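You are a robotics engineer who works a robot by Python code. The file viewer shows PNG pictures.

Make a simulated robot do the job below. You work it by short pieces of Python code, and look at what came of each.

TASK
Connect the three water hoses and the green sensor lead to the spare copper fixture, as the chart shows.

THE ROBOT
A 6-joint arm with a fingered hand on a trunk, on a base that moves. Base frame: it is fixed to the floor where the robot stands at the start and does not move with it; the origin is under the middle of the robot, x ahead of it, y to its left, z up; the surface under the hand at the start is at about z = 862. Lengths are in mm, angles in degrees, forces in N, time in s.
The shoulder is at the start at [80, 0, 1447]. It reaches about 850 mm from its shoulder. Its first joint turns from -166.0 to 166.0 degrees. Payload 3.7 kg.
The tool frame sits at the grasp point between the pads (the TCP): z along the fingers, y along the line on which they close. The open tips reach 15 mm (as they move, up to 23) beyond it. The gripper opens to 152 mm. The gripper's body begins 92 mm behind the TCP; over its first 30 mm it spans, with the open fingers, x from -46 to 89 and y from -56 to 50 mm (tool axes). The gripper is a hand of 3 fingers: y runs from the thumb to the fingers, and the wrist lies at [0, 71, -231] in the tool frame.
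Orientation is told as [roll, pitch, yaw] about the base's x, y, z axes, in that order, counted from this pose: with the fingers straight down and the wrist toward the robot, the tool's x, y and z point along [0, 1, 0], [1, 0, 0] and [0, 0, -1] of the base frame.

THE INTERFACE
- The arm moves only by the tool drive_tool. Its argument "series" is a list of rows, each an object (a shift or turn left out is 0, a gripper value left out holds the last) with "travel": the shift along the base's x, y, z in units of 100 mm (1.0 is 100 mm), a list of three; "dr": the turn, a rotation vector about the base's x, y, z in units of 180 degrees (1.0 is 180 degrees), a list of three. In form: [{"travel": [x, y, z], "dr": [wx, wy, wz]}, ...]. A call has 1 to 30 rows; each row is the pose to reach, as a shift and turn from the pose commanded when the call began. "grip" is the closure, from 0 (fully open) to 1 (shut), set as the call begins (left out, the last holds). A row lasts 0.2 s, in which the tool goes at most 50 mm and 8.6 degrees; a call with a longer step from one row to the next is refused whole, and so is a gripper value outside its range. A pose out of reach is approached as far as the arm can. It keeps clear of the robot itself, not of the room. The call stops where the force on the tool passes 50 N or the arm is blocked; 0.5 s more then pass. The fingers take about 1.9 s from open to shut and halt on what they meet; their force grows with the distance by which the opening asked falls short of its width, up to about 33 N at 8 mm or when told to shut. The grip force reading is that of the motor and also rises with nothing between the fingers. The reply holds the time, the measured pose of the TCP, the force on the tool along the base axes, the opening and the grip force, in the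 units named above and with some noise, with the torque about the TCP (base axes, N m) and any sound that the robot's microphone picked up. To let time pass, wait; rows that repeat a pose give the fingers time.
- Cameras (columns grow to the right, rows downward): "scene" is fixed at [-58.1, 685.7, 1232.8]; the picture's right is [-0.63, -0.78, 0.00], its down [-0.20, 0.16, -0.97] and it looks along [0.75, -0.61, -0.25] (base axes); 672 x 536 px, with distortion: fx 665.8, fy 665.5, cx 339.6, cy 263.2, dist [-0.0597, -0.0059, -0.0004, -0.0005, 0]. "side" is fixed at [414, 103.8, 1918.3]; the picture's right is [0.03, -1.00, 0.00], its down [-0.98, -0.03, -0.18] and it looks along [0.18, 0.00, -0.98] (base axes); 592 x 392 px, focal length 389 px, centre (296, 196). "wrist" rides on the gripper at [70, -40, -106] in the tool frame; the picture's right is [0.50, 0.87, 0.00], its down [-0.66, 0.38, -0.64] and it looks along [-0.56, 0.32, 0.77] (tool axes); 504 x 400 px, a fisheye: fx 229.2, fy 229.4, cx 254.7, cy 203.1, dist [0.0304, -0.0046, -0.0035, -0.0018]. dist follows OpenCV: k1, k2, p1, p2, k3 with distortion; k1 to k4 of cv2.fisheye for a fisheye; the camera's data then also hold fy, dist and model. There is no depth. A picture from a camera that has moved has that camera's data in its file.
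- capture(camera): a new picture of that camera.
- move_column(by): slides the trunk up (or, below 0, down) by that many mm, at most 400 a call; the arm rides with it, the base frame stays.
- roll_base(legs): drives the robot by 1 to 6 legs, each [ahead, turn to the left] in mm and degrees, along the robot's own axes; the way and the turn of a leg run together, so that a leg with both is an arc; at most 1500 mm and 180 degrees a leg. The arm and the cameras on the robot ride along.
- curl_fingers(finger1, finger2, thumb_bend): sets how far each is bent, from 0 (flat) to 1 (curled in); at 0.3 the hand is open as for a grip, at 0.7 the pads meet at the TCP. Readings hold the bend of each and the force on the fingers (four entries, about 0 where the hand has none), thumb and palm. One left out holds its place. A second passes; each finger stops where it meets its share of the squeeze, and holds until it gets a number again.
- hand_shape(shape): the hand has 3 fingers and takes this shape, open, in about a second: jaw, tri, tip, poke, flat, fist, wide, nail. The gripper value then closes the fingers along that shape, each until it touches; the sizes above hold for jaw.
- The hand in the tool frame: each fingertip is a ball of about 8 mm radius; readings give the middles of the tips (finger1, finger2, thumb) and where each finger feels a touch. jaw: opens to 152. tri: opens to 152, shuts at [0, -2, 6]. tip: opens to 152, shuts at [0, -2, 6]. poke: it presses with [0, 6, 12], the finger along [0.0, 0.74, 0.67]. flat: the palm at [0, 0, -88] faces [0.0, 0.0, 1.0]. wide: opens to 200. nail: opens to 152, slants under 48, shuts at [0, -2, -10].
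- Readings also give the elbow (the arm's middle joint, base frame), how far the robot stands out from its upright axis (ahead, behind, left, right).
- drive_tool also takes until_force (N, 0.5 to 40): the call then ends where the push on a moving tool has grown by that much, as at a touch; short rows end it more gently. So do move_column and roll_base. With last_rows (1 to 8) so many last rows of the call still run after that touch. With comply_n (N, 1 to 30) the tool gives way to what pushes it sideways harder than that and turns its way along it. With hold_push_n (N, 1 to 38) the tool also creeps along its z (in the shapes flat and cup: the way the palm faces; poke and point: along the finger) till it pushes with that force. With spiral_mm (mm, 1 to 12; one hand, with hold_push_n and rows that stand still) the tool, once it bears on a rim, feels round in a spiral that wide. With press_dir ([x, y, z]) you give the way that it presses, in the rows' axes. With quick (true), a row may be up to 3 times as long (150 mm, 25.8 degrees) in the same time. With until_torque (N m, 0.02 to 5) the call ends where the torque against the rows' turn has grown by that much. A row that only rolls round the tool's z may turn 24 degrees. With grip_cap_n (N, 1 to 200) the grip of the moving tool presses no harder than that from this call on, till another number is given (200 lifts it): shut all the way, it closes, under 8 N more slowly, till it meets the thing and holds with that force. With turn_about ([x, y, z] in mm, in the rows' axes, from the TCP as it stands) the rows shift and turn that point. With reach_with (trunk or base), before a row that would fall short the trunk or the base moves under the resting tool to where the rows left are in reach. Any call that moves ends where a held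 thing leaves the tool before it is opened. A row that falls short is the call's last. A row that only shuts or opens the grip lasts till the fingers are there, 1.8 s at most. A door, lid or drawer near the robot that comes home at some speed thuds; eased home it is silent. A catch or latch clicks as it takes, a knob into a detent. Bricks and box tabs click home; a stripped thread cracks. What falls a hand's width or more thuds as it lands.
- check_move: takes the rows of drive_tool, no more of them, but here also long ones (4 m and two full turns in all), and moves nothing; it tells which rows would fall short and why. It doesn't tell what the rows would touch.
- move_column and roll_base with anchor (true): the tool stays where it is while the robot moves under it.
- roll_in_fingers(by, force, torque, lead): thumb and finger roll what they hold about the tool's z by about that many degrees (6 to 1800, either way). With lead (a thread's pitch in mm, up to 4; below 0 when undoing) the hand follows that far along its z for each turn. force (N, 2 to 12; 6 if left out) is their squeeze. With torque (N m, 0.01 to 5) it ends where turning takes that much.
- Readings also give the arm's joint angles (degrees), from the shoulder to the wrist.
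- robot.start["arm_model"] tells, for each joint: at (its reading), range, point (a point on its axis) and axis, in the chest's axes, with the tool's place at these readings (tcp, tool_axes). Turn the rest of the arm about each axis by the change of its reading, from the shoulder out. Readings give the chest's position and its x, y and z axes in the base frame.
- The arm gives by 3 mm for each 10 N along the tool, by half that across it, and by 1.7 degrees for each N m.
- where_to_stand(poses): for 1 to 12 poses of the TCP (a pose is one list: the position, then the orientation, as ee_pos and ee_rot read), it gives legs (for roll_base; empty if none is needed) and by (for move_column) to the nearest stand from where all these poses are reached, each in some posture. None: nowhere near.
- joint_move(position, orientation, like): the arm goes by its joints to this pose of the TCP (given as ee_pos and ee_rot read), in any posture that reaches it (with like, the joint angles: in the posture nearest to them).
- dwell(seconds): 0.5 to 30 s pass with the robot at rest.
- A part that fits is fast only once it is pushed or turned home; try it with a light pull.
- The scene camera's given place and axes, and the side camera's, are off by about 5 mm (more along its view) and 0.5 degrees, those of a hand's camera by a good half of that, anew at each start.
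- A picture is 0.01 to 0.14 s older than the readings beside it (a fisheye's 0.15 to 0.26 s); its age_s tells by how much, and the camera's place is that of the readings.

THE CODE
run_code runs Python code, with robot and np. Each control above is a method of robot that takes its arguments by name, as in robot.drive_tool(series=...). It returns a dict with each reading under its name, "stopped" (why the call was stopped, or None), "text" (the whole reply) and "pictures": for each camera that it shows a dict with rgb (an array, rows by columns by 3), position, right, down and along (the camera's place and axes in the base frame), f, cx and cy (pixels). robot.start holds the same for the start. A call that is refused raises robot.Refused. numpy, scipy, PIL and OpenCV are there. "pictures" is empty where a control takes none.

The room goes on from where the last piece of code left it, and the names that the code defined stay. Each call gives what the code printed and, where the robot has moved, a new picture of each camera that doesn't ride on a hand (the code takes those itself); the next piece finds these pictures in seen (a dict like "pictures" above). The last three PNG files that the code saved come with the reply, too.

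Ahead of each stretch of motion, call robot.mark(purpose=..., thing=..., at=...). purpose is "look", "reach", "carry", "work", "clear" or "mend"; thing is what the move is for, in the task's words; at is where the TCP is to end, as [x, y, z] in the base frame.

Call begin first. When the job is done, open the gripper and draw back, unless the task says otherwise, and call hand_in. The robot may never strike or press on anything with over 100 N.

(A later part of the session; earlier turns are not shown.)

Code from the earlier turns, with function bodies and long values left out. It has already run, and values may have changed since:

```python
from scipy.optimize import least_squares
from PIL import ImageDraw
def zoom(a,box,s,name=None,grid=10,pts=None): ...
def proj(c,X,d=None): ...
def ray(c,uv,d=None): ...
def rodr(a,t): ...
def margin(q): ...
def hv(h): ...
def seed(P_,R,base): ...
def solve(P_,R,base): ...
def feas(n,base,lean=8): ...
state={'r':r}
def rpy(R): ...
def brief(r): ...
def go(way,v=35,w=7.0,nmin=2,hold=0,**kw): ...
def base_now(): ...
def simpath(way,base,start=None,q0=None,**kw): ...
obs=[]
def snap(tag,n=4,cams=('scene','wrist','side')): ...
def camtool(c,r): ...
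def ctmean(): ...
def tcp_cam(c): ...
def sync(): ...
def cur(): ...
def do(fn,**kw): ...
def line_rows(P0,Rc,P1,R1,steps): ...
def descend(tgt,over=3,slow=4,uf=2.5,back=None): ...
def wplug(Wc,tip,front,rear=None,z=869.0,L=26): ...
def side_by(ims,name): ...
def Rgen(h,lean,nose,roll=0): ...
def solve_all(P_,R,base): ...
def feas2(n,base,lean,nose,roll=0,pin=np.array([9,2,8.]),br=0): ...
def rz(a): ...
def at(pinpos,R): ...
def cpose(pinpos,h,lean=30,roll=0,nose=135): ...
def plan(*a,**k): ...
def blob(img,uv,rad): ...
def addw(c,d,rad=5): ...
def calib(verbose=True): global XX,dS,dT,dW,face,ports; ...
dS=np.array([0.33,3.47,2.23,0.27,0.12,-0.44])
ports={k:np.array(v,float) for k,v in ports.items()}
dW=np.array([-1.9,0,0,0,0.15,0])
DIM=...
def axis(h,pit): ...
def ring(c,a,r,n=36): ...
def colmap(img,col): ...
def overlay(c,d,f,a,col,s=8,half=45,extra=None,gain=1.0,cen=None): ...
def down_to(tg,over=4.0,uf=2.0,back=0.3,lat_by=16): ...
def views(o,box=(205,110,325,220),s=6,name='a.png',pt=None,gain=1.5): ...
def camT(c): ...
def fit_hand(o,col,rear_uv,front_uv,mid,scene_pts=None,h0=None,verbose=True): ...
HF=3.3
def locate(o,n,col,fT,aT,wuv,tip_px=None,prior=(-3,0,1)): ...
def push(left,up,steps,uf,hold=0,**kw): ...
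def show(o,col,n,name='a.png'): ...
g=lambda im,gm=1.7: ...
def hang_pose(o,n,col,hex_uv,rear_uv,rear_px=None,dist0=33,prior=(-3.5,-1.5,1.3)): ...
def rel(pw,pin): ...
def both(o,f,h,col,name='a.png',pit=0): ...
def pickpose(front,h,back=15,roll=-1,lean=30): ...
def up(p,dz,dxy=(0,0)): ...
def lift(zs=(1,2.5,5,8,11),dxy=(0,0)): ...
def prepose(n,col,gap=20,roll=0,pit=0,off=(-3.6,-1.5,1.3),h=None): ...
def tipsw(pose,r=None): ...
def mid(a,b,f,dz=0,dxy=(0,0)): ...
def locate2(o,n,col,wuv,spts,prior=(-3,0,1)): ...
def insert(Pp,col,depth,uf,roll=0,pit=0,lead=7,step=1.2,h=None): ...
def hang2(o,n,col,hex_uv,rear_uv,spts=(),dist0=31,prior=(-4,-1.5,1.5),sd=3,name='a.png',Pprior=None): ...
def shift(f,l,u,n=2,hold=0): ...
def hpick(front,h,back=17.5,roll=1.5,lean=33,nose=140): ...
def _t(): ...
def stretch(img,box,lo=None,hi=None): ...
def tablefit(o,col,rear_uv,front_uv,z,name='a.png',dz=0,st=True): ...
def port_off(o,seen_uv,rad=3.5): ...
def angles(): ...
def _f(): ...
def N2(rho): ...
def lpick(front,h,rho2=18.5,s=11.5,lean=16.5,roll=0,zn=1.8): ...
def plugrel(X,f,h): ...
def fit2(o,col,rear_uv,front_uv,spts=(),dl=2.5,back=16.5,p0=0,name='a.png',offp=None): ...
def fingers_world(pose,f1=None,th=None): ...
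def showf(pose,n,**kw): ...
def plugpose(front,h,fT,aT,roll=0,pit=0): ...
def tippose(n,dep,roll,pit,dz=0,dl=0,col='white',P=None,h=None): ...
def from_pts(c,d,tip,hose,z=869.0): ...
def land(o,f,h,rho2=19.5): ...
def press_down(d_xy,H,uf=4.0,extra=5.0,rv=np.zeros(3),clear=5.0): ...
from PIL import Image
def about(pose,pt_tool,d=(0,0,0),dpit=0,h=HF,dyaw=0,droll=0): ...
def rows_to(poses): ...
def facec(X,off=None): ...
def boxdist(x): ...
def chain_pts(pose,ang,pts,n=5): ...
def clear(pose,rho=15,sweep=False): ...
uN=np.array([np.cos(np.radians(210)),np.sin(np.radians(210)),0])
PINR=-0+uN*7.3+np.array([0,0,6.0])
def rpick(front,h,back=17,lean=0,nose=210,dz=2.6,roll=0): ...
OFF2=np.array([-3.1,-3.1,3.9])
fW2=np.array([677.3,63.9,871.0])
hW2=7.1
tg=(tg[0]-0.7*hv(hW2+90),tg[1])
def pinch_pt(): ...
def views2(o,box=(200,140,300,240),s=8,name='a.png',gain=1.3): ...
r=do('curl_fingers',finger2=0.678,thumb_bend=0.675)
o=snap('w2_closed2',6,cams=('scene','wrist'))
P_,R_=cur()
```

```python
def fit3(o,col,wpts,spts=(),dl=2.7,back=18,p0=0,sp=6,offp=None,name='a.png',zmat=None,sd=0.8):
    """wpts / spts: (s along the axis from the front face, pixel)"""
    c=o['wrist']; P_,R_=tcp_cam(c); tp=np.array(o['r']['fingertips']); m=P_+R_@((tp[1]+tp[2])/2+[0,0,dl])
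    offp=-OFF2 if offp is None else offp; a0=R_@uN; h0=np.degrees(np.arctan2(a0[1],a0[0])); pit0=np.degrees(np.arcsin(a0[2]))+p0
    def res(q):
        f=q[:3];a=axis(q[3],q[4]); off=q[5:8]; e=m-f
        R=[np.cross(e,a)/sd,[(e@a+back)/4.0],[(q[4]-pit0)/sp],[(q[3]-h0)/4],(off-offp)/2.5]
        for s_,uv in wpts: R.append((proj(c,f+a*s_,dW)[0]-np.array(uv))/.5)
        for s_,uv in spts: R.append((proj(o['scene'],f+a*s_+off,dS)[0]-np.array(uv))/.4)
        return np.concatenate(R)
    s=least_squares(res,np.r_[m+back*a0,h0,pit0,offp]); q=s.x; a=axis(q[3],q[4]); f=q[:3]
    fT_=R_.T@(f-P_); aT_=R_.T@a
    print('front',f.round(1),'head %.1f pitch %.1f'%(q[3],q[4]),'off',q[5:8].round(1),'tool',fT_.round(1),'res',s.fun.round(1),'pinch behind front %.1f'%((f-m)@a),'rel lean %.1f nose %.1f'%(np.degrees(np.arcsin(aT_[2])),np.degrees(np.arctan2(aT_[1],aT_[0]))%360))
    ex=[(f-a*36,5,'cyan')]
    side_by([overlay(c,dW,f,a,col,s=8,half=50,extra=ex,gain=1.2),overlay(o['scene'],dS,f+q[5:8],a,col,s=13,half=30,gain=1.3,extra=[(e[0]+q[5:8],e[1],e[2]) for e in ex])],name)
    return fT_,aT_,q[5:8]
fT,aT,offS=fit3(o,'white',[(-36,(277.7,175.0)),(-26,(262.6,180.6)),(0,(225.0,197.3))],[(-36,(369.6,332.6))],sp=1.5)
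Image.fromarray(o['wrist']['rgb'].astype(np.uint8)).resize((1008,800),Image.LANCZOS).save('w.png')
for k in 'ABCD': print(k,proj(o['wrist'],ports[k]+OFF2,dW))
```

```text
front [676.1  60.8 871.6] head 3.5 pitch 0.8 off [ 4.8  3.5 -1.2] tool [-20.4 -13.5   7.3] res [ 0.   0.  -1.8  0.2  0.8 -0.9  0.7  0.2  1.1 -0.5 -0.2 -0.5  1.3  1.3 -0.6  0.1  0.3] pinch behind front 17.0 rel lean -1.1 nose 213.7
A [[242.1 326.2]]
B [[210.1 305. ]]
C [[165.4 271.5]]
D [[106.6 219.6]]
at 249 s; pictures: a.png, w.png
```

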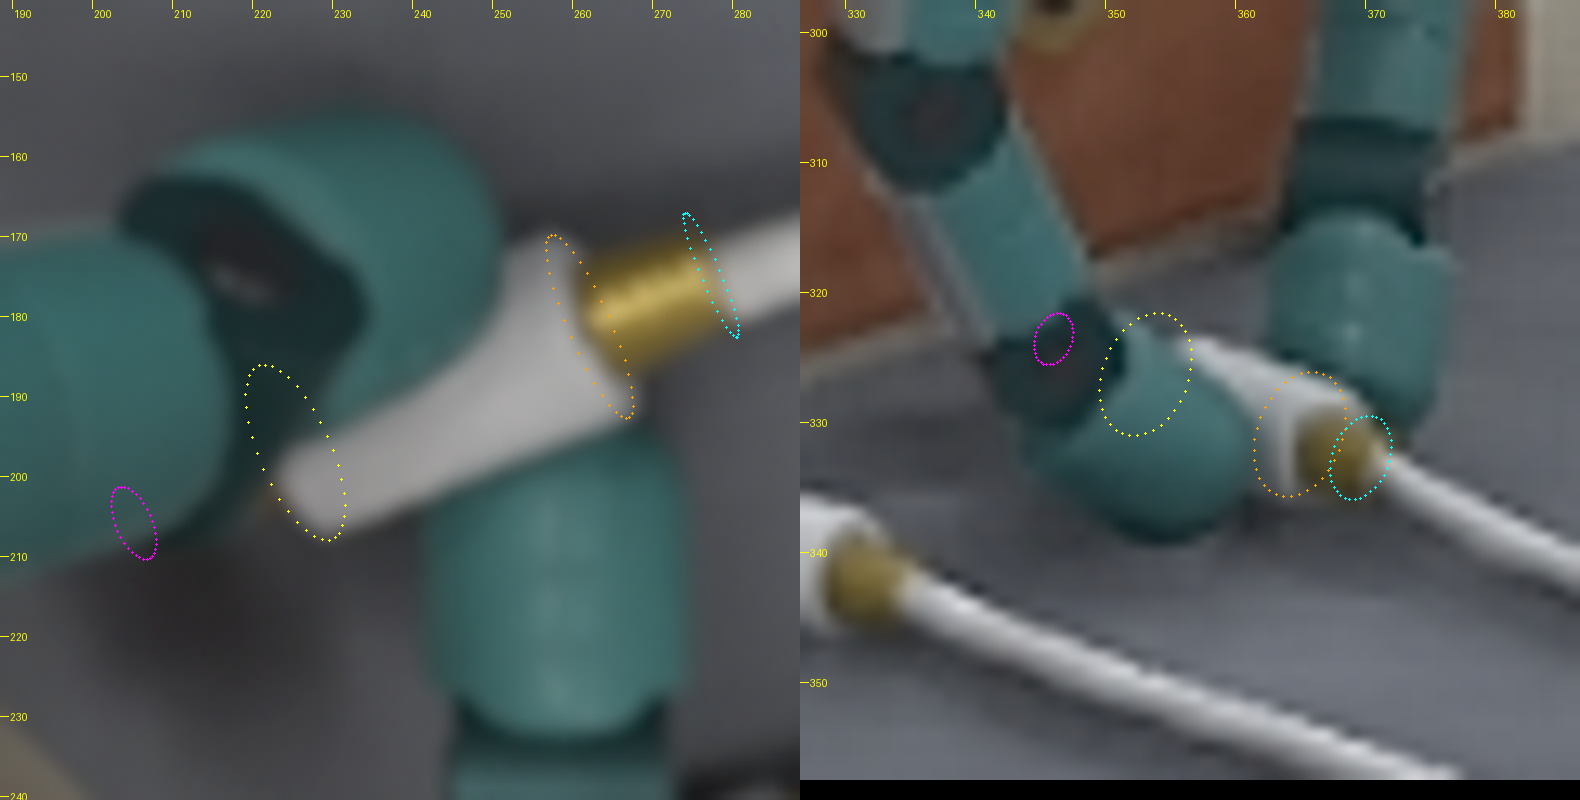

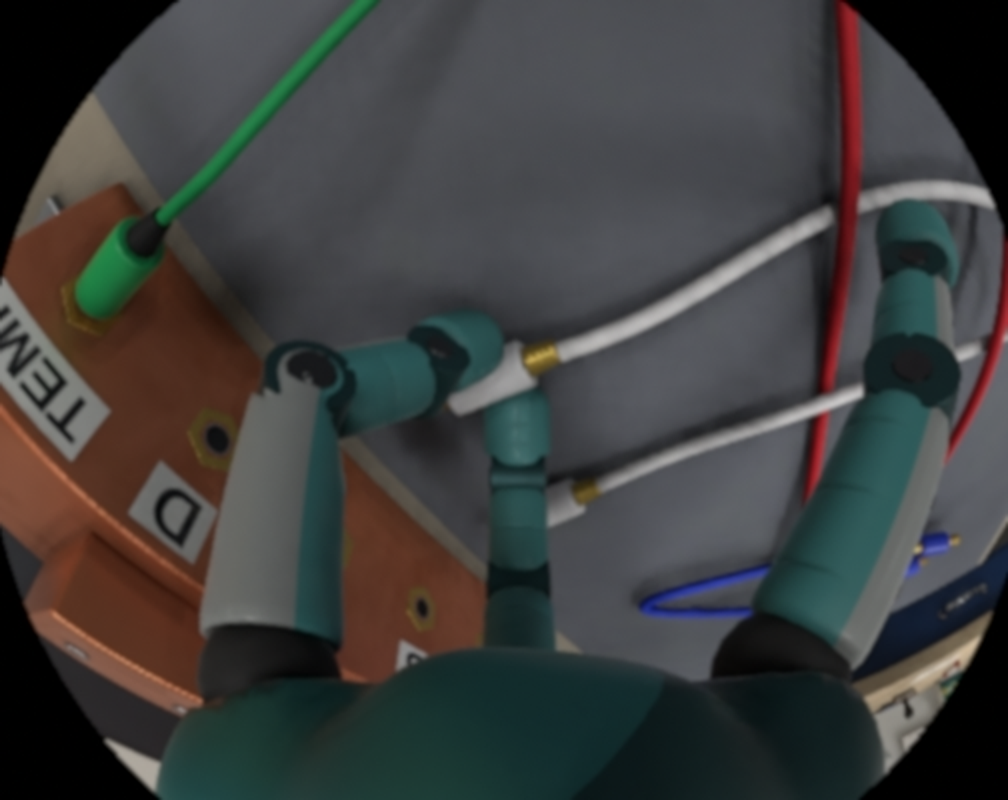

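```python
d=port_off(o,{'B':(210.8,304.3),'D':(108.5,219.5)},rad=4)
aT=np.array([np.cos(np.radians(212.5)),np.sin(np.radians(212.5)),0.0]); 
P_,R_=cur(); f0=P_+R_@fT; print('front now',f0)
PC=ports['C']+d; print(PC); PC[2]=0.5*(PC[2]+f0[2]+29.8); print(PC)
pre=tippose('C',-9,0,8,P=PC,h=5.0)
c0=cur(); pp=pinch_pt()
w1=about(c0,pp,d=(0.5,0.3,4),dpit=1.0,h=5); w2=mid(c0,pre,0.42,dz=5)
way=[w1,w2,pre]
print(simpath(way,base_now(),v=9,w=3)[0],pre[0],rpy(pre[1]))
robot.mark(purpose='carry',thing='white hose plug to port C',at=pre[0].round(0).tolist())
r=go(way,v=9,w=3)
o=snap('w2_pre',5,cams=('scene','wrist'))
views2(o,box=(165,140,300,240),s=7)
```

```text
offset [-4.3 -4.4  3.3] [-0.  -0.1  0.   0.1 -0.7 -0.7  0.6]
front now [676.1  60.9 871.7]
[731.1  80.  902.1]
[731.1  80.  901.8]
[39, 39, 39, 40, 41, 42] [681.1  76.3 903.4] [ -6.8   4.3 127.2]
stopped: None | time=250.5 ee_pos=[682.3, 77.1, 902.0] ee_rot=[-6.8, 4.3, 126.3] contact_force=[-0.3, 1.0, 0.2] moment=[-0.04, -0.01, 0.02] bend=[0.0, 0.66, 0.66] finger forces=[0.0, 8.3, 0.0, 0.0, 8.5, 0.0] fingertips=[[99.3, 56.9, -13.4], [-13.8, 8.8, 5.4], [0.7, -13.3, 3.3]] joint angles=[19.5, 7.1, 0.0, 86.6, -40.1, -73.1, -104.3] robot x, y, heading=[216.9, 0.7, 34.7] chest position=[213.4, -0.2, 1476.4]
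  >> touch: [-, [-11.5, 4.7, 6.4], [-3.4, -8.9, 5.9]]
  >> joints allow a turn about the tool's z of: [80.0, -50.0]
  tcp [681.6  75.2 901.9] [ -6.7   4.  127. ]
at 250 s; pictures: scene, side, a.png
```

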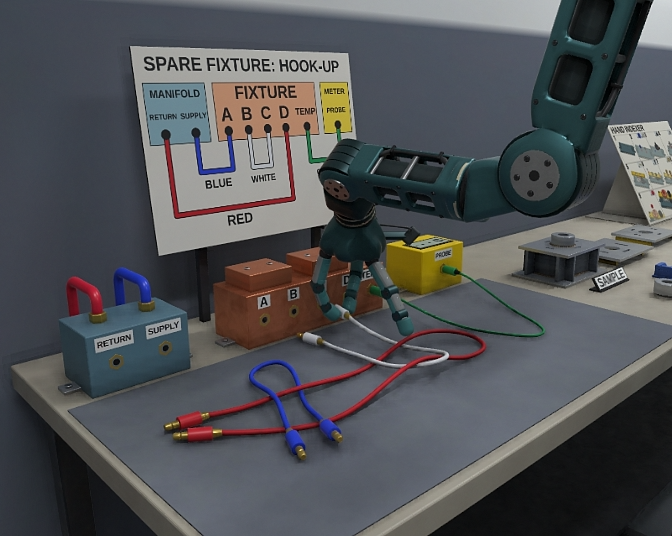

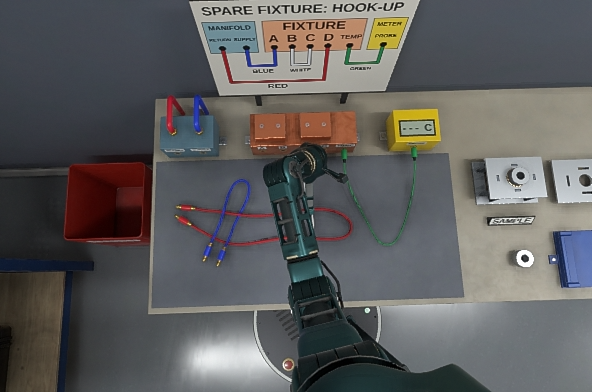

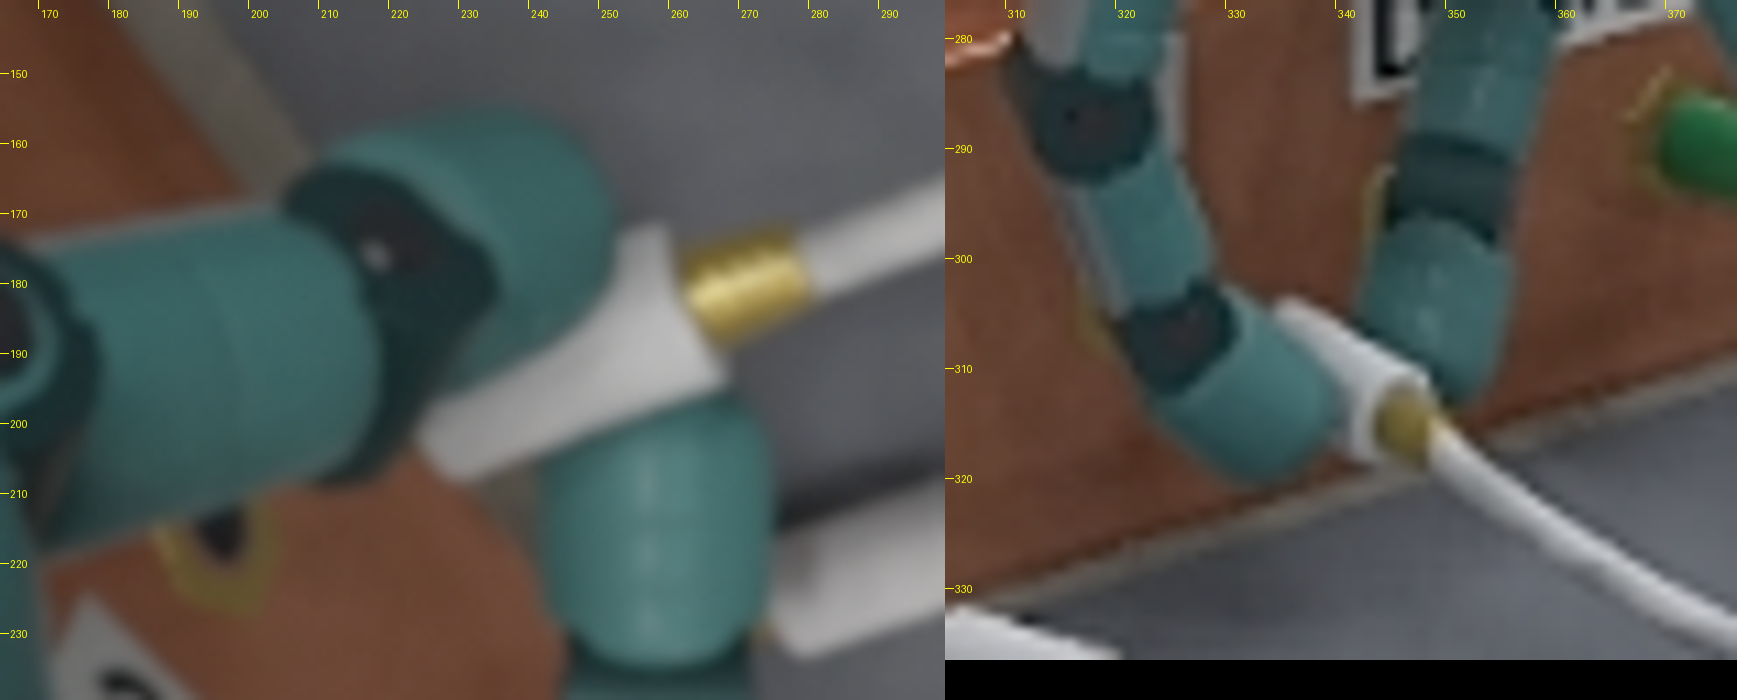

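```python
fT,aT,offS=fit3(o,'white',[(-36,(279.3,178.3)),(-26,(263.7,183.0)),(0,(225.8,198.3))],[(-36,(348.2,315.8))],dl=2.8,back=17,sp=3,offp=offS)
c=o['wrist']
for k in 'ABCD': print(k,proj(c,ports[k]+d,dW))
im=zoom((255*(c['rgb']/255.)**(1/1.5)).astype(np.uint8),(100,130,260,290),6,grid=10); dr=ImageDraw.Draw(im)
for k in 'BCD':
    for rr in (3.8,9.7):
        for p in (proj(c,ring(ports[k]+d,hv(HF),rr),dW)-[99.5,129.5])*6: dr.ellipse([p[0]-1,p[1]-1,p[0]+1,p[1]+1],fill='yellow')
im.save('b.png')
```

```text
front [706.5  77.3 898.6] head 1.1 pitch 8.7 off [ 4.1  2.4 -0.8] tool [-20.5 -13.    6.6] res [ 0.1 -0.3 -0.6 -0.2  0.3 -1.5 -0.3 -0.5  0.2 -0.5 -0.9 -0.   1.3  0.7 -0.4 -0.1  0.1] pinch behind front 17.6 rel lean -1.0 nose 216.0
A [[264.6 286. ]]
B [[236.3 256.5]]
C [[196.3 212.4]]
D [[143.8 149.7]]
at 250 s; pictures: a.png, b.png
```

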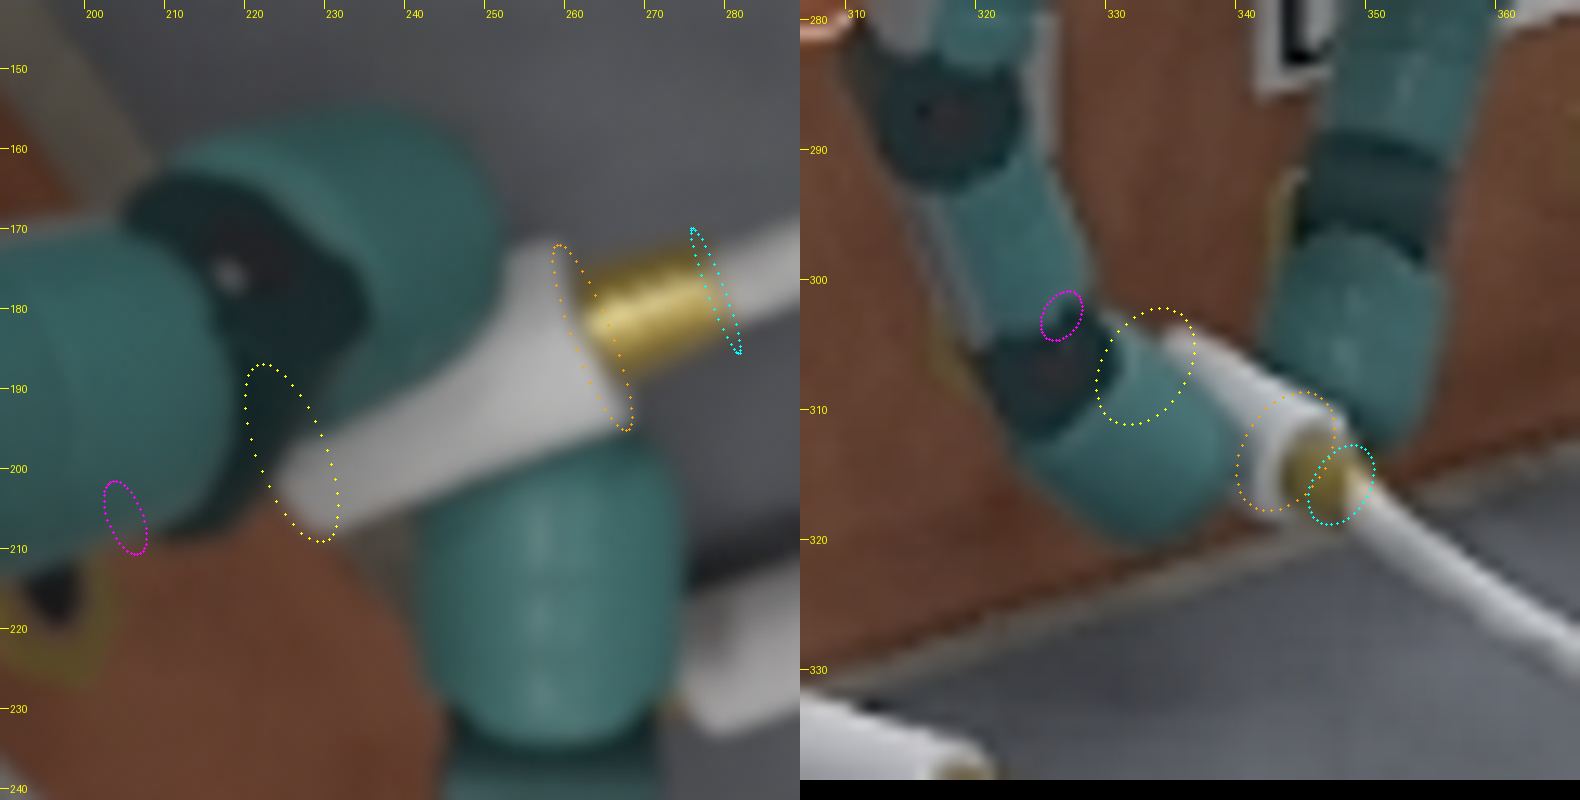

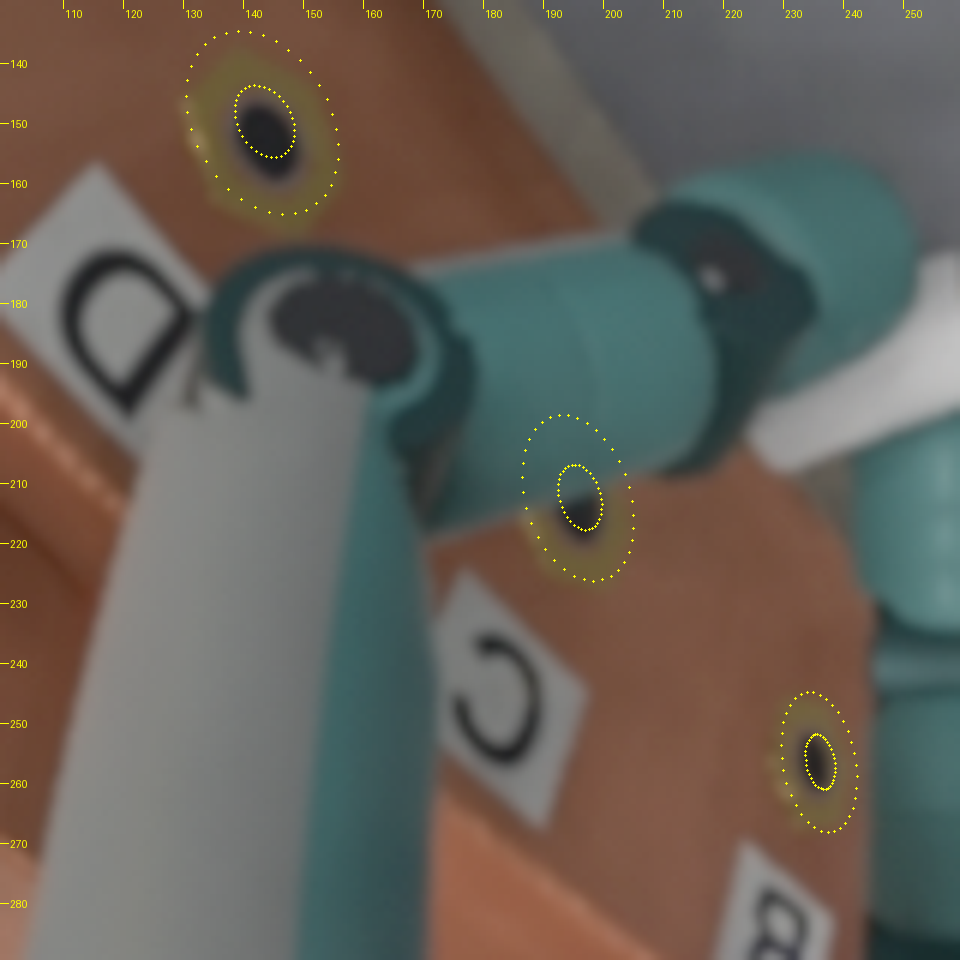

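```python
def locate3(o,n,col,wports,spts,prior,sp=(2.5,2.5,2.0)):
    D=DIM[col];c=o['wrist'];P_,R_=tcp_cam(c);f=P_+R_@fT;a=R_@aT;T=f+a*D['n']
    def res(d_):
        R=[(d_-prior)/np.array(sp)]
        for k,(uv,sg) in wports.items(): R.append((proj(c,ports[k]+d_,dW)[0]-np.array(uv))/sg)
        for s_,uv in spts: R.append((proj(o['scene'],f+a*s_-d_,dS)[0]-np.array(uv))/.6)
        return np.concatenate(R)
    s=least_squares(res,np.array(prior,float)); P=ports[n]+s.x; e=P-T
    print('offset',s.x.round(1),'port',P.round(1),'ahead %.1f left %.1f up %.1f'%(e@hv(HF),e@hv(HF+90),e[2]),s.fun.round(1))
    return P,s.x
wp={'D':(blob(c['rgb'],(144.3,152.8),5),.8),'C':((195.8,214.2),.6),'B':(blob(c['rgb'],(235.3,256.6),3.5),.8)}; print(wp)
P1,d1=locate3(o,'C','white',wp,[(-36,(348.2,315.8))],np.array([-4.3,-4.0,2.5]))
P2,d2=locate3(o,'C','white',wp,[],np.array([-4.3,-4.0,2.5]))
```

```text
{'D': (array([144.1, 153.2]), 0.8), 'C': ((195.8, 214.2), 0.6), 'B': (array([235.2, 256.8]), 0.8)}
offset [-2.1 -2.3  2.1] port [733.3  82.1 900.9] ahead 11.2 left 3.8 up -0.1 [ 0.9  0.7 -0.2  0.3 -0.7  0.3 -0.6  0.3  0.3  1.4  2. ]
offset [-2.1 -2.2  2.3] port [733.3  82.2 901.1] ahead 11.3 left 3.9 up 0.1 [ 0.9  0.7 -0.1 -0.  -0.3  0.  -0.2  0.1  0.6]
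at 250 s; pictures: none, as the robot has not moved
```

```python
from scipy.ndimage import map_coordinates, gaussian_filter
def edge_pts(img,p0,p1,n=8,w=3.0,chan=None,sign=0):
    """sub-pixel edge points across the line p0-p1"""
    g_=img.astype(float); g_=g_.min(2) if chan is None else g_@np.array(chan,float)
    p0=np.array(p0,float);p1=np.array(p1,float);t=(p1-p0)/np.linalg.norm(p1-p0);nr=np.array([-t[1],t[0]]); out=[]
    ss=np.arange(-w,w+.01,.1)
    for f_ in np.linspace(0,1,n):
        p=p0+(p1-p0)*f_
        pr=np.mean([map_coordinates(g_,[(p[1]+t[1]*k+nr[1]*ss),(p[0]+t[0]*k+nr[0]*ss)],order=3) for k in(-.7,0,.7)],0)
        gr=np.gradient(pr); gr=np.abs(gr) if sign==0 else np.maximum(sign*gr,0); k=gr.argmax(); m=(gr>0.5*gr[k])&(np.abs(ss-ss[k])<2)
        out.append(p+nr*np.sum(ss[m]*gr[m])/np.sum(gr[m]))
    return np.array(out)
def raydist(c,d_,uv,f,a):
    v=ray(c,uv,d_); v=np.array(v).reshape(-1)[-3:]; n_=np.cross(v,a); n_/=np.linalg.norm(n_); return abs((np.array(c['position'])-f)@n_)
oc=[x for x in obs if x['tag']=='w2_closed2'][-1]; od=[x for x in obs if x['tag']=='w2_down'][-1]
for nm,oo,wl,sl in [('down',od,((233,208.5),(265,195)),((355,323.8),(364,326.8))),('closed',oc,((232,207),(265,192.8)),((357,323.6),(366,326.8))),('pre',o,((233,207.3),(265,195.2)),((336,304),(346,309)))]:
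    ew=edge_pts(oo['wrist']['rgb'],*wl,n=12); es=edge_pts(oo['scene']['rgb'],*sl,n=8,w=2)
    pw=np.polyfit(ew[:,0],ew[:,1],1); ps=np.polyfit(es[:,0],es[:,1],1)
    print(nm,'wrist slope %.3f v(232) %.2f v(265) %.2f rms %.2f'%(pw[0],np.polyval(pw,232),np.polyval(pw,265),np.std(ew[:,1]-np.polyval(pw,ew[:,0]))),'scene slope %.3f rms %.2f'%(ps[0],np.std(es[:,1]-np.polyval(ps,es[:,0]))))
    oo['ew']=ew; oo['es']=es
```

```text
down wrist slope -0.422 v(232) 208.84 v(265) 194.92 rms 0.05 scene slope 0.308 rms 0.08
closed wrist slope -0.400 v(232) 206.47 v(265) 193.26 rms 0.12 scene slope 0.287 rms 0.15
pre wrist slope -0.379 v(232) 207.61 v(265) 195.11 rms 0.14 scene slope 0.585 rms 0.09
at 250 s; pictures: none, as the robot has not moved
```

```python
def raydist(c,d_,uv,f,a):
    p,v=ray(c,uv,d_); n_=np.cross(v,a); n_/=np.linalg.norm(n_); return abs((p-f)@n_)
def fitE(o,col,ew,es,rear_uv,srear=None,dl=2.7,offp=None,sd=0.7,pit=None,show_=None,ew2=None):
    D=DIM[col]; c=o['wrist']; P_,R_=tcp_cam(c); tp=np.array(o['r']['fingertips']); m=P_+R_@((tp[1]+tp[2])/2+[0,0,dl])
    offp=-OFF2 if offp is None else offp; a0=R_@uN; h0=np.degrees(np.arctan2(a0[1],a0[0])); pit0=np.degrees(np.arcsin(a0[2]))
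    def res(q):
        f=q[:3];a=axis(q[3],q[4]); off=q[5:8]; e=m-f
        R=[np.cross(e,a)/sd,[(q[4]-pit0)/10 if pit is None else (q[4]-pit)/.5],[(q[3]-h0)/8],(off-offp)/2.5,(proj(c,f-a*D['L'],dW)[0]-np.array(rear_uv))/1.0,[q[8]/.5]]
        R.append([(raydist(c,dW,u,f,a)-D['r']-q[8])/.2 for u in ew])
        if es is not None: R.append([(raydist(o['scene'],dS,u,f+off,a)-D['r'])/.4 for u in es])
        if srear is not None: R.append((proj(o['scene'],f-a*36+off,dS)[0]-np.array(srear))/.6)
        return np.concatenate(R)
    s=least_squares(res,np.r_[m+18*a0,h0,pit0,offp,0]); q=s.x; a=axis(q[3],q[4]); f=q[:3]
    fT_=R_.T@(f-P_); aT_=R_.T@a
    print('front',f.round(1),'head %.1f pitch %.1f'%(q[3],q[4]),'off',q[5:8].round(1),'dr %.1f'%q[8],'tool',fT_.round(1),'rms %.2f'%np.std(s.fun),s.fun[:10].round(1),'pinch behind front %.1f'%((f-m)@a),'rel lean %.1f nose %.1f'%(np.degrees(np.arcsin(aT_[2])),np.degrees(np.arctan2(aT_[1],aT_[0]))%360))
    if show_:
        ex=[(f-a*36,5,'cyan')]
        side_by([overlay(c,dW,f,a,col,s=8,half=50,extra=ex,gain=1.2),overlay(o['scene'],dS,f+q[5:8],a,col,s=13,half=30,gain=1.3,extra=[(e[0]+q[5:8],e[1],e[2]) for e in ex])],show_)
    return fT_,aT_,q[5:8]
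_=fitE(od,'white',od['ew'],od['es'],(263.0,182.0),(368.7,332.8),sd=4)
_=fitE(oc,'white',oc['ew'],oc['es'],(262.6,180.6),(369.6,332.6))
fT,aT,offS=fitE(o,'white',o['ew'],o['es'],(263.7,183.0),(348.2,315.6),show_='a.png')
P1,d1=locate3(o,'C','white',wp,[(-36,(348.2,315.6))],np.array([-4.3,-4.0,2.5]))
```

```text
front [676.   62.7 870.8] head 6.0 pitch -1.6 off [ 5.1  4.6 -2.7] dr 0.0 tool [-21.3 -12.    8.1] rms 0.31 [ 0.  -0.1  0.4 -0.1 -0.2  0.8  0.6  0.5 -0.1  0.3] pinch behind front 12.6 rel lean 1.3 nose 211.2
front [675.8  61.7 870.2] head 5.1 pitch -2.3 off [ 4.7  3.6 -1.6] dr -0.3 tool [-20.7 -12.6   8.7] rms 0.52 [-0.1  0.7 -1.4 -0.2 -0.3  0.6  0.2  0.9  0.2  0.8] pinch behind front 16.8 rel lean 2.0 nose 212.1
front [706.5  77.5 898.1] head 2.0 pitch 8.4 off [ 4.2  2.8 -1. ] dr -0.4 tool [-20.6 -12.8   7.1] rms 0.46 [ 0.1  0.3 -0.8  0.1 -0.6  0.4 -0.1  1.2 -0.1  0. ] pinch behind front 17.6 rel lean -0.6 nose 215.1
offset [-2.2 -2.3  2.1] port [733.2  82.1 900.9] ahead 11.1 left 3.5 up 0.4 [ 0.9  0.7 -0.2  0.3 -0.7  0.3 -0.7  0.3  0.2  1.7  2.4]
at 250 s; pictures: a.png
```

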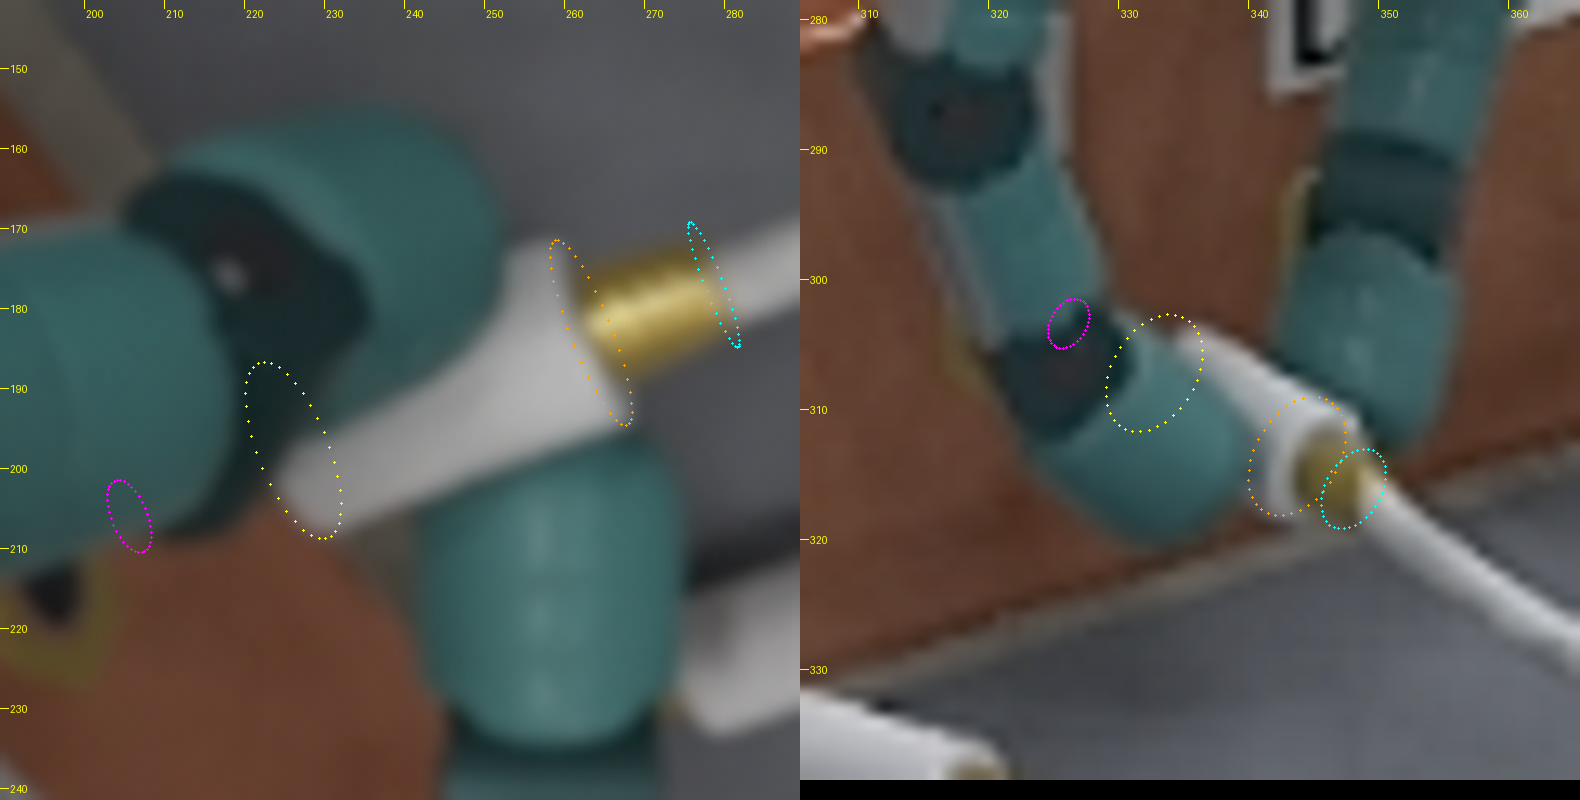

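```python
def insert2(Pp,col,depth=15,uf=5,p0=None,p1=2,h1=None,step=2.0,d0=2,d1=12,lead=5):
    n_=DIM[col]['n']; P0_,Rc=cur(); a=Rc@aT; T0=P0_+Rc@(fT+aT*n_); tT=fT+aT*n_
    hA=np.degrees(np.arctan2(a[1],a[0])); pA=np.degrees(np.arcsin(a[2])); p0=pA if p0 is None else p0; h1=hA if h1 is None else h1
    s0=(T0-Pp)@hv(HF); lat=(T0-Pp)-hv(HF)*s0
    ss=[s0+(-lead-s0)*0.45,-lead]+list(np.arange(-lead+2.5,depth+.01,step)); poses=[]
    for i,s_ in enumerate(ss):
        f_=min(1,(i+1)/2); g_=np.clip((s_-d0)/(d1-d0),0,1)
        pit=pA+(p0-pA)*f_+(p1-p0)*g_; hh=hA+(h1-hA)*min(1,(i+1)/4)
        R=rodr(np.array([0,0,1.]),np.radians(hh-hA))@rodr(hv(hA+90),-np.radians(pit-pA))@Rc
        T=Pp+hv(HF)*s_+lat*(1-f_); poses.append((T-R@tT,R))
    r=do('drive_tool',series=rows_to(poses),until_force=uf)
    P_,R_=cur(); e=P_+R_@tT-Pp; print('tip depth %.1f left %.1f up %.1f'%(e@hv(HF),e@hv(HF+90),e[2])); return r
PC=P1+hv(HF+90)*0.2+[0,0,-0.2]
robot.mark(purpose='work',thing='white hose plug into port C',at=(cur()[0]+hv(HF)*26+[0,3.7,5]).round(0).tolist())
r=insert2(PC,'white',depth=16,uf=5,p1=3,h1=3.3)
o=snap('w2_in',5,cams=('scene','wrist'))
views2(o,box=(165,140,300,240),s=7)
```

```text
stopped: stopped in row 11: the force on the tool changed by as much as was asked; the commanded pose now lies on the row's line, as far along as the tool got | time=253.3 ee_pos=[701.1, 81.8, 906.3] ee_rot=[-2.8, 1.4, 128.1] contact_force=[-1.6, 1.5, 1.4] moment=[0.0, 0.01, -0.04] bend=[0.0, 0.66, 0.68] finger forces=[0.1, 3.0, 0.1, 0.1, 2.0, 0.0] fingertips=[[99.3, 56.9, -13.4], [-12.9, 7.1, 9.3], [0.6, -17.8, 10.3]] joint angles=[20.5, 13.4, 0.0, 80.2, -37.4, -75.0, -109.3] robot x, y, heading=[216.9, 0.7, 34.7] chest position=[214.2, -1.3, 1476.6]
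  >> touch: [-, [-9.2, 2.2, 8.7], [-4.1, -11.5, 11.5]]
  >> joints allow a turn about the tool's z of: [100.0, -50.0]
  >> stopped in row 11: the force on the tool changed by as much as was asked; the commanded pose now lies on the row's line, as far along as the tool got
  tcp [699.9  80.3 907.2] [ -3.    1.  128.8]
tip depth 7.1 left 1.6 up 1.8
at 254 s; pictures: scene, side, a.png
```

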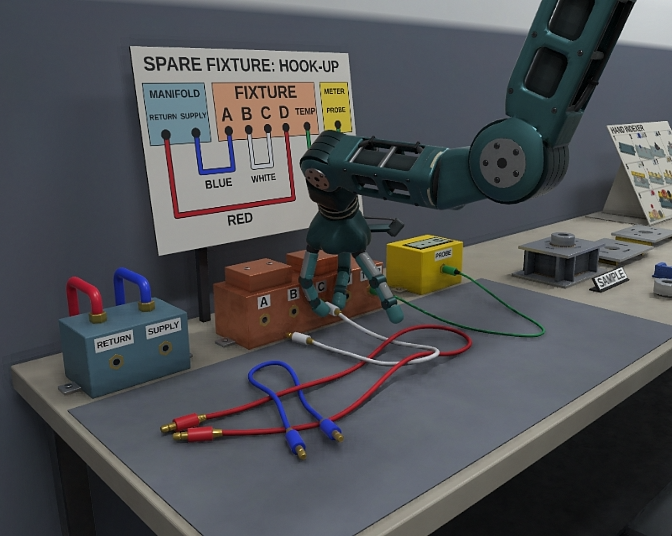

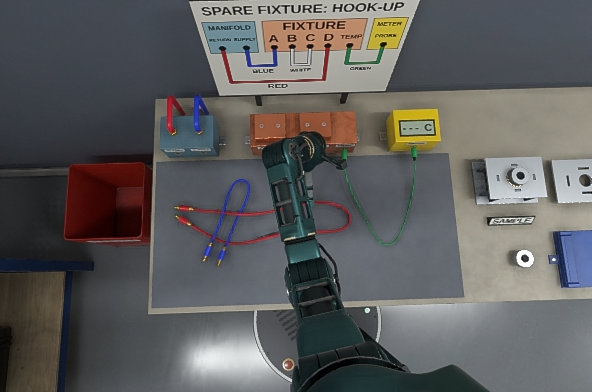

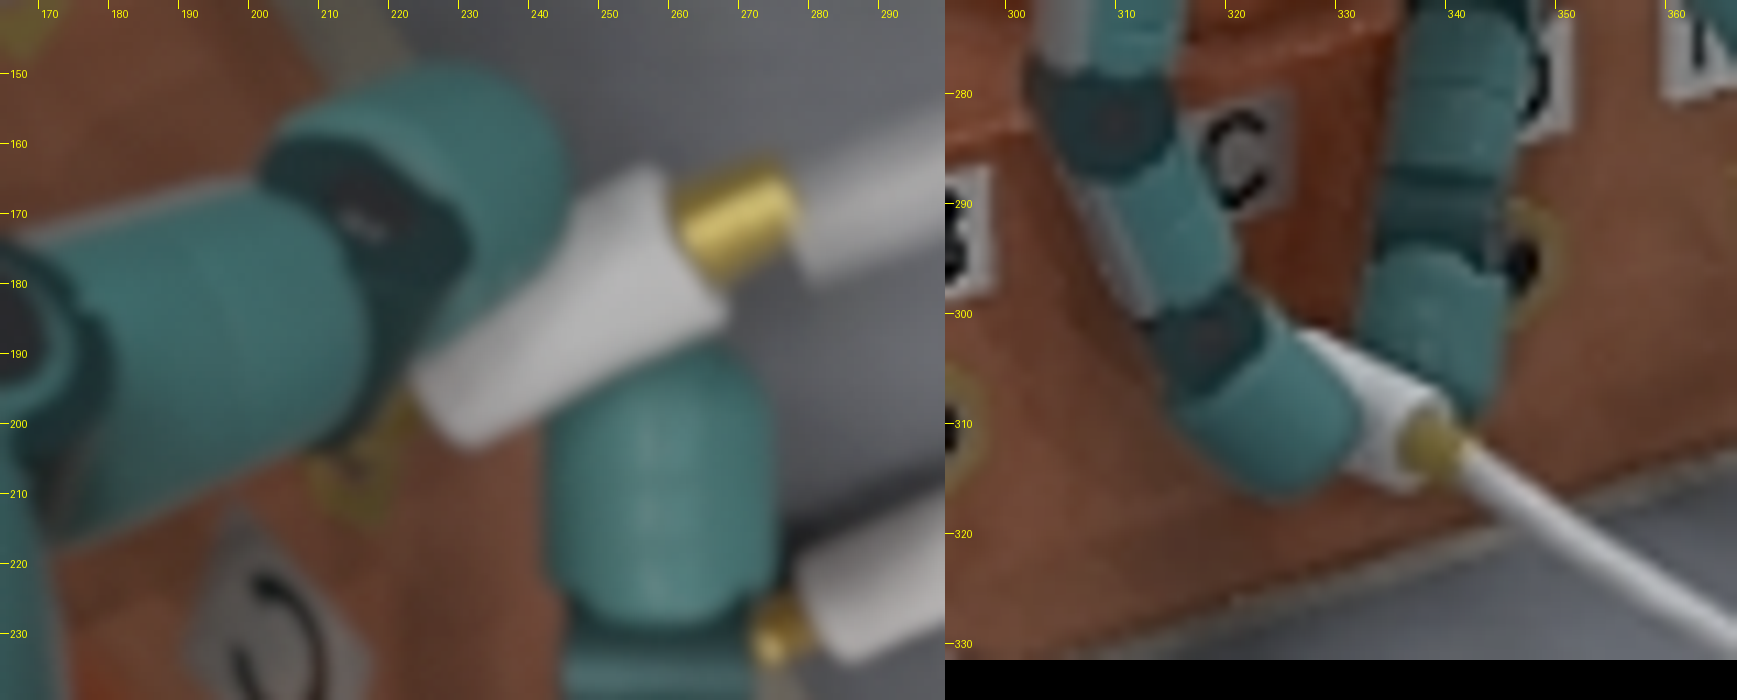

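```python
o=snap('w2_in',5,cams=('scene','wrist'))
views2(o,box=(165,140,300,240),s=7)
Image.fromarray(o['wrist']['rgb'].astype(np.uint8)).resize((1008,800),Image.LANCZOS).save('w.png')
print(tcp_cam(o['wrist'])[0],cur()[0])
```

```text
[700.2  79.6 907. ] [699.9  80.3 907.2]
at 254 s; pictures: a.png, w.png
```

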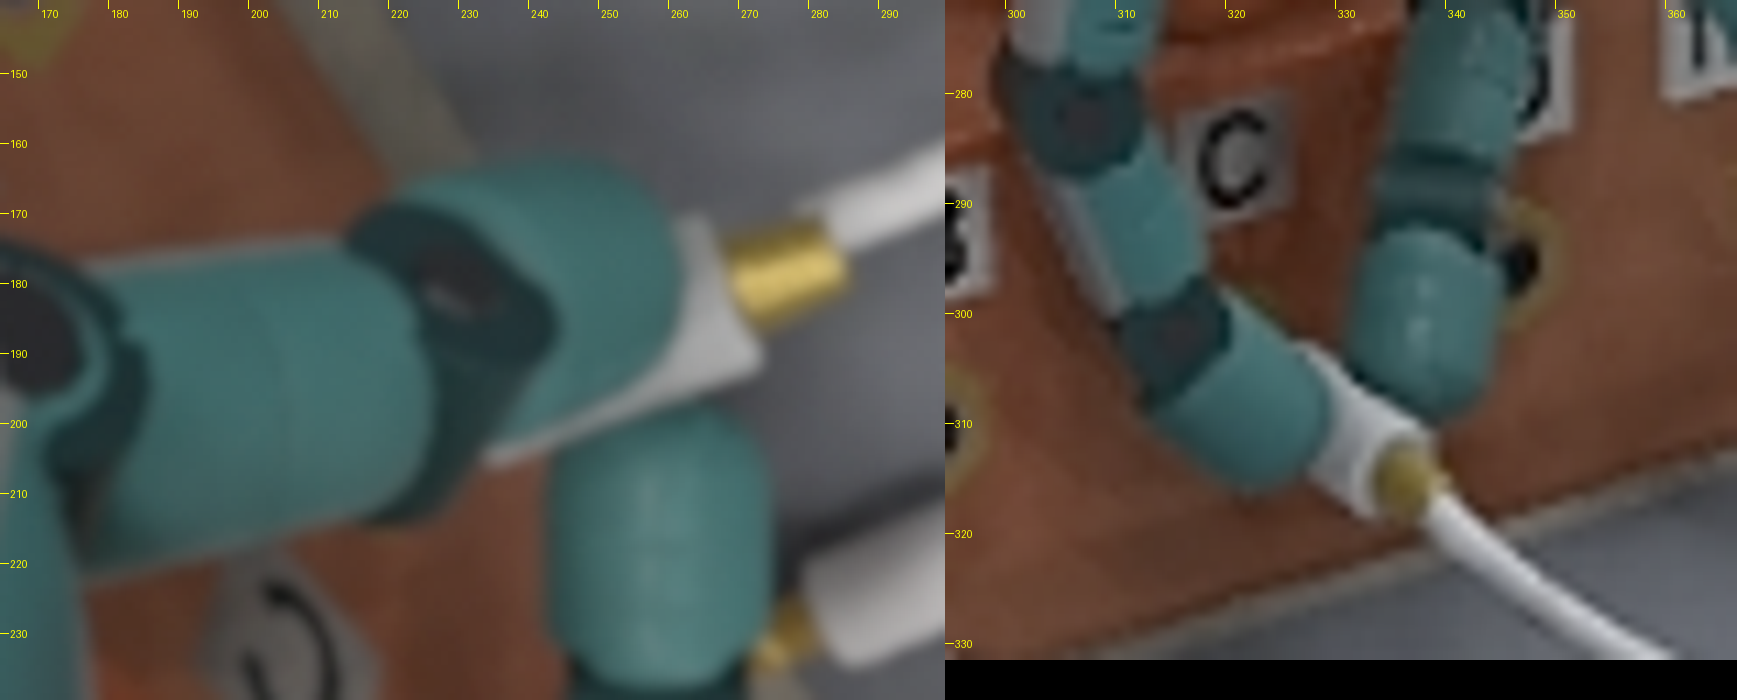

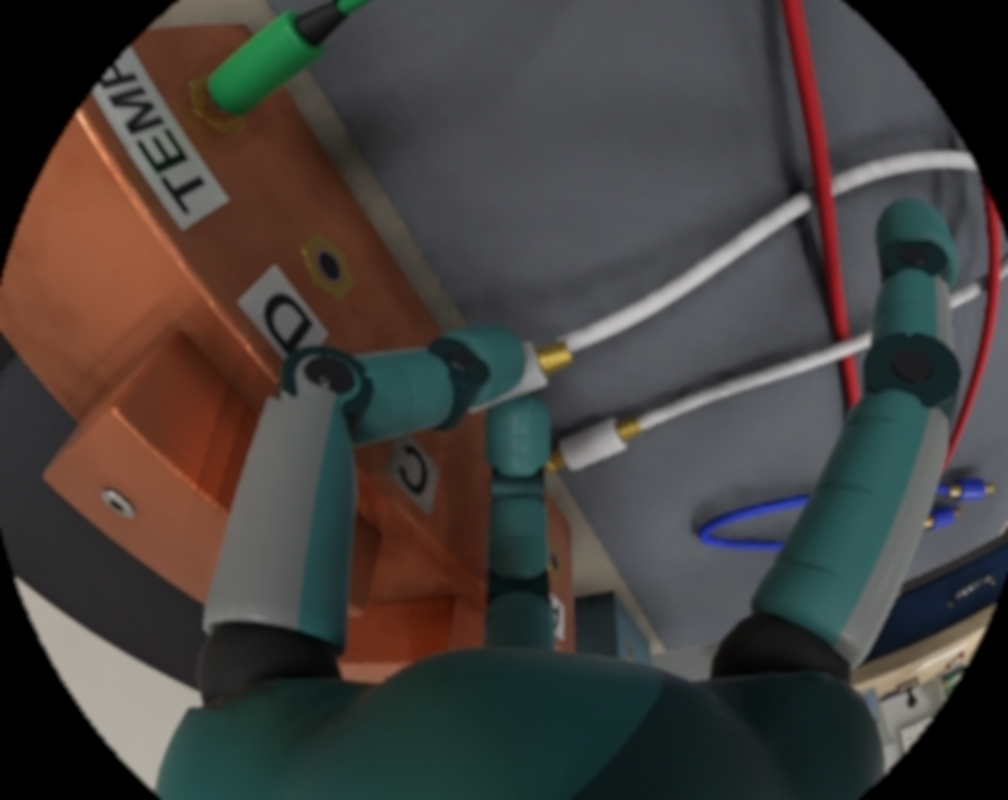

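```python
o=snap('w2_in2',1,cams=('scene','wrist'))
views2(o,box=(165,140,300,240),s=7)
```

```text
at 254 s; pictures: a.png
```

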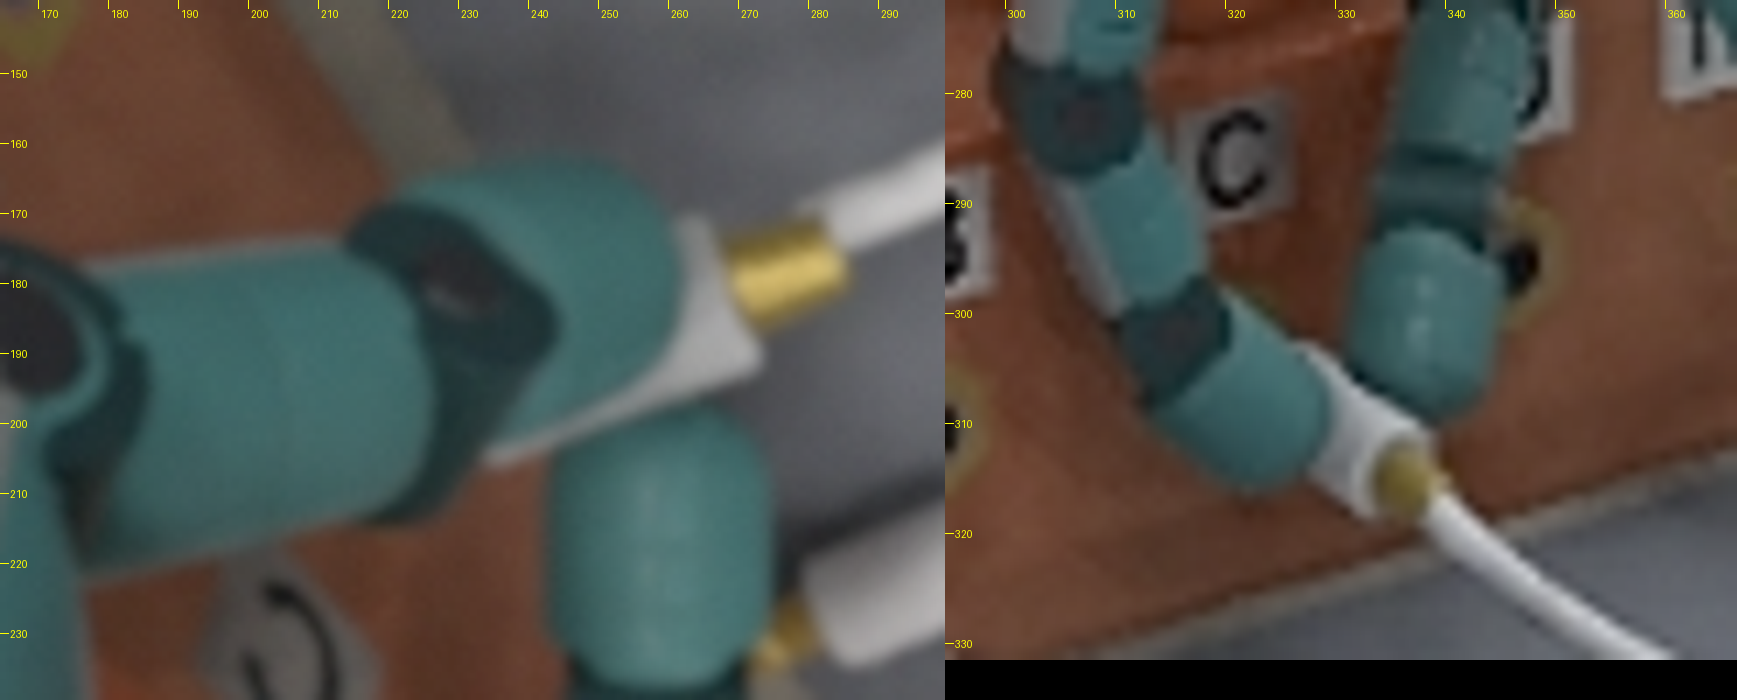

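```python
r=do('dwell',seconds=0.5)
o=snap('w2_hang',8,cams=('scene','wrist'))
views2(o,box=(165,140,300,240),s=7)
c=o['wrist']
print(port_off(o,{'D':(164.5,132.5)},rad=5))
```

```text
stopped: None | time=254.9 ee_pos=[699.2, 82.0, 905.3] ee_rot=[-2.8, 1.5, 127.8] contact_force=[-2.2, -0.2, -0.7] mean force=[-2.42, 0.52, 1.4] moment=[0.01, -0.1, -0.11] bend=[0.0, 0.71, 0.63] finger forces=[0.1, 0.0, 0.0, 0.1, 2.3, 0.1] fingertips=[[99.3, 56.9, -13.4], [-5.3, 2.8, 4.3], [0.5, -24.9, 8.4]] joint angles=[20.3, 13.1, 0.0, 80.4, -37.7, -75.2, -109.0] robot x, y, heading=[216.8, 0.7, 34.7] chest position=[212.6, 0.2, 1476.1]
  >> touch: [-, -, [-7.0, -56.2, -34.5]]
  tcp [697.9  79.9 906.7] [ -3.    1.2 128.5]
offset [-0.2 -2.  -0.5] [ 0.   0.  -0.  -0.3 -0.1]
[-0.2 -2.  -0.5]
at 255 s; pictures: scene, side, a.png
```

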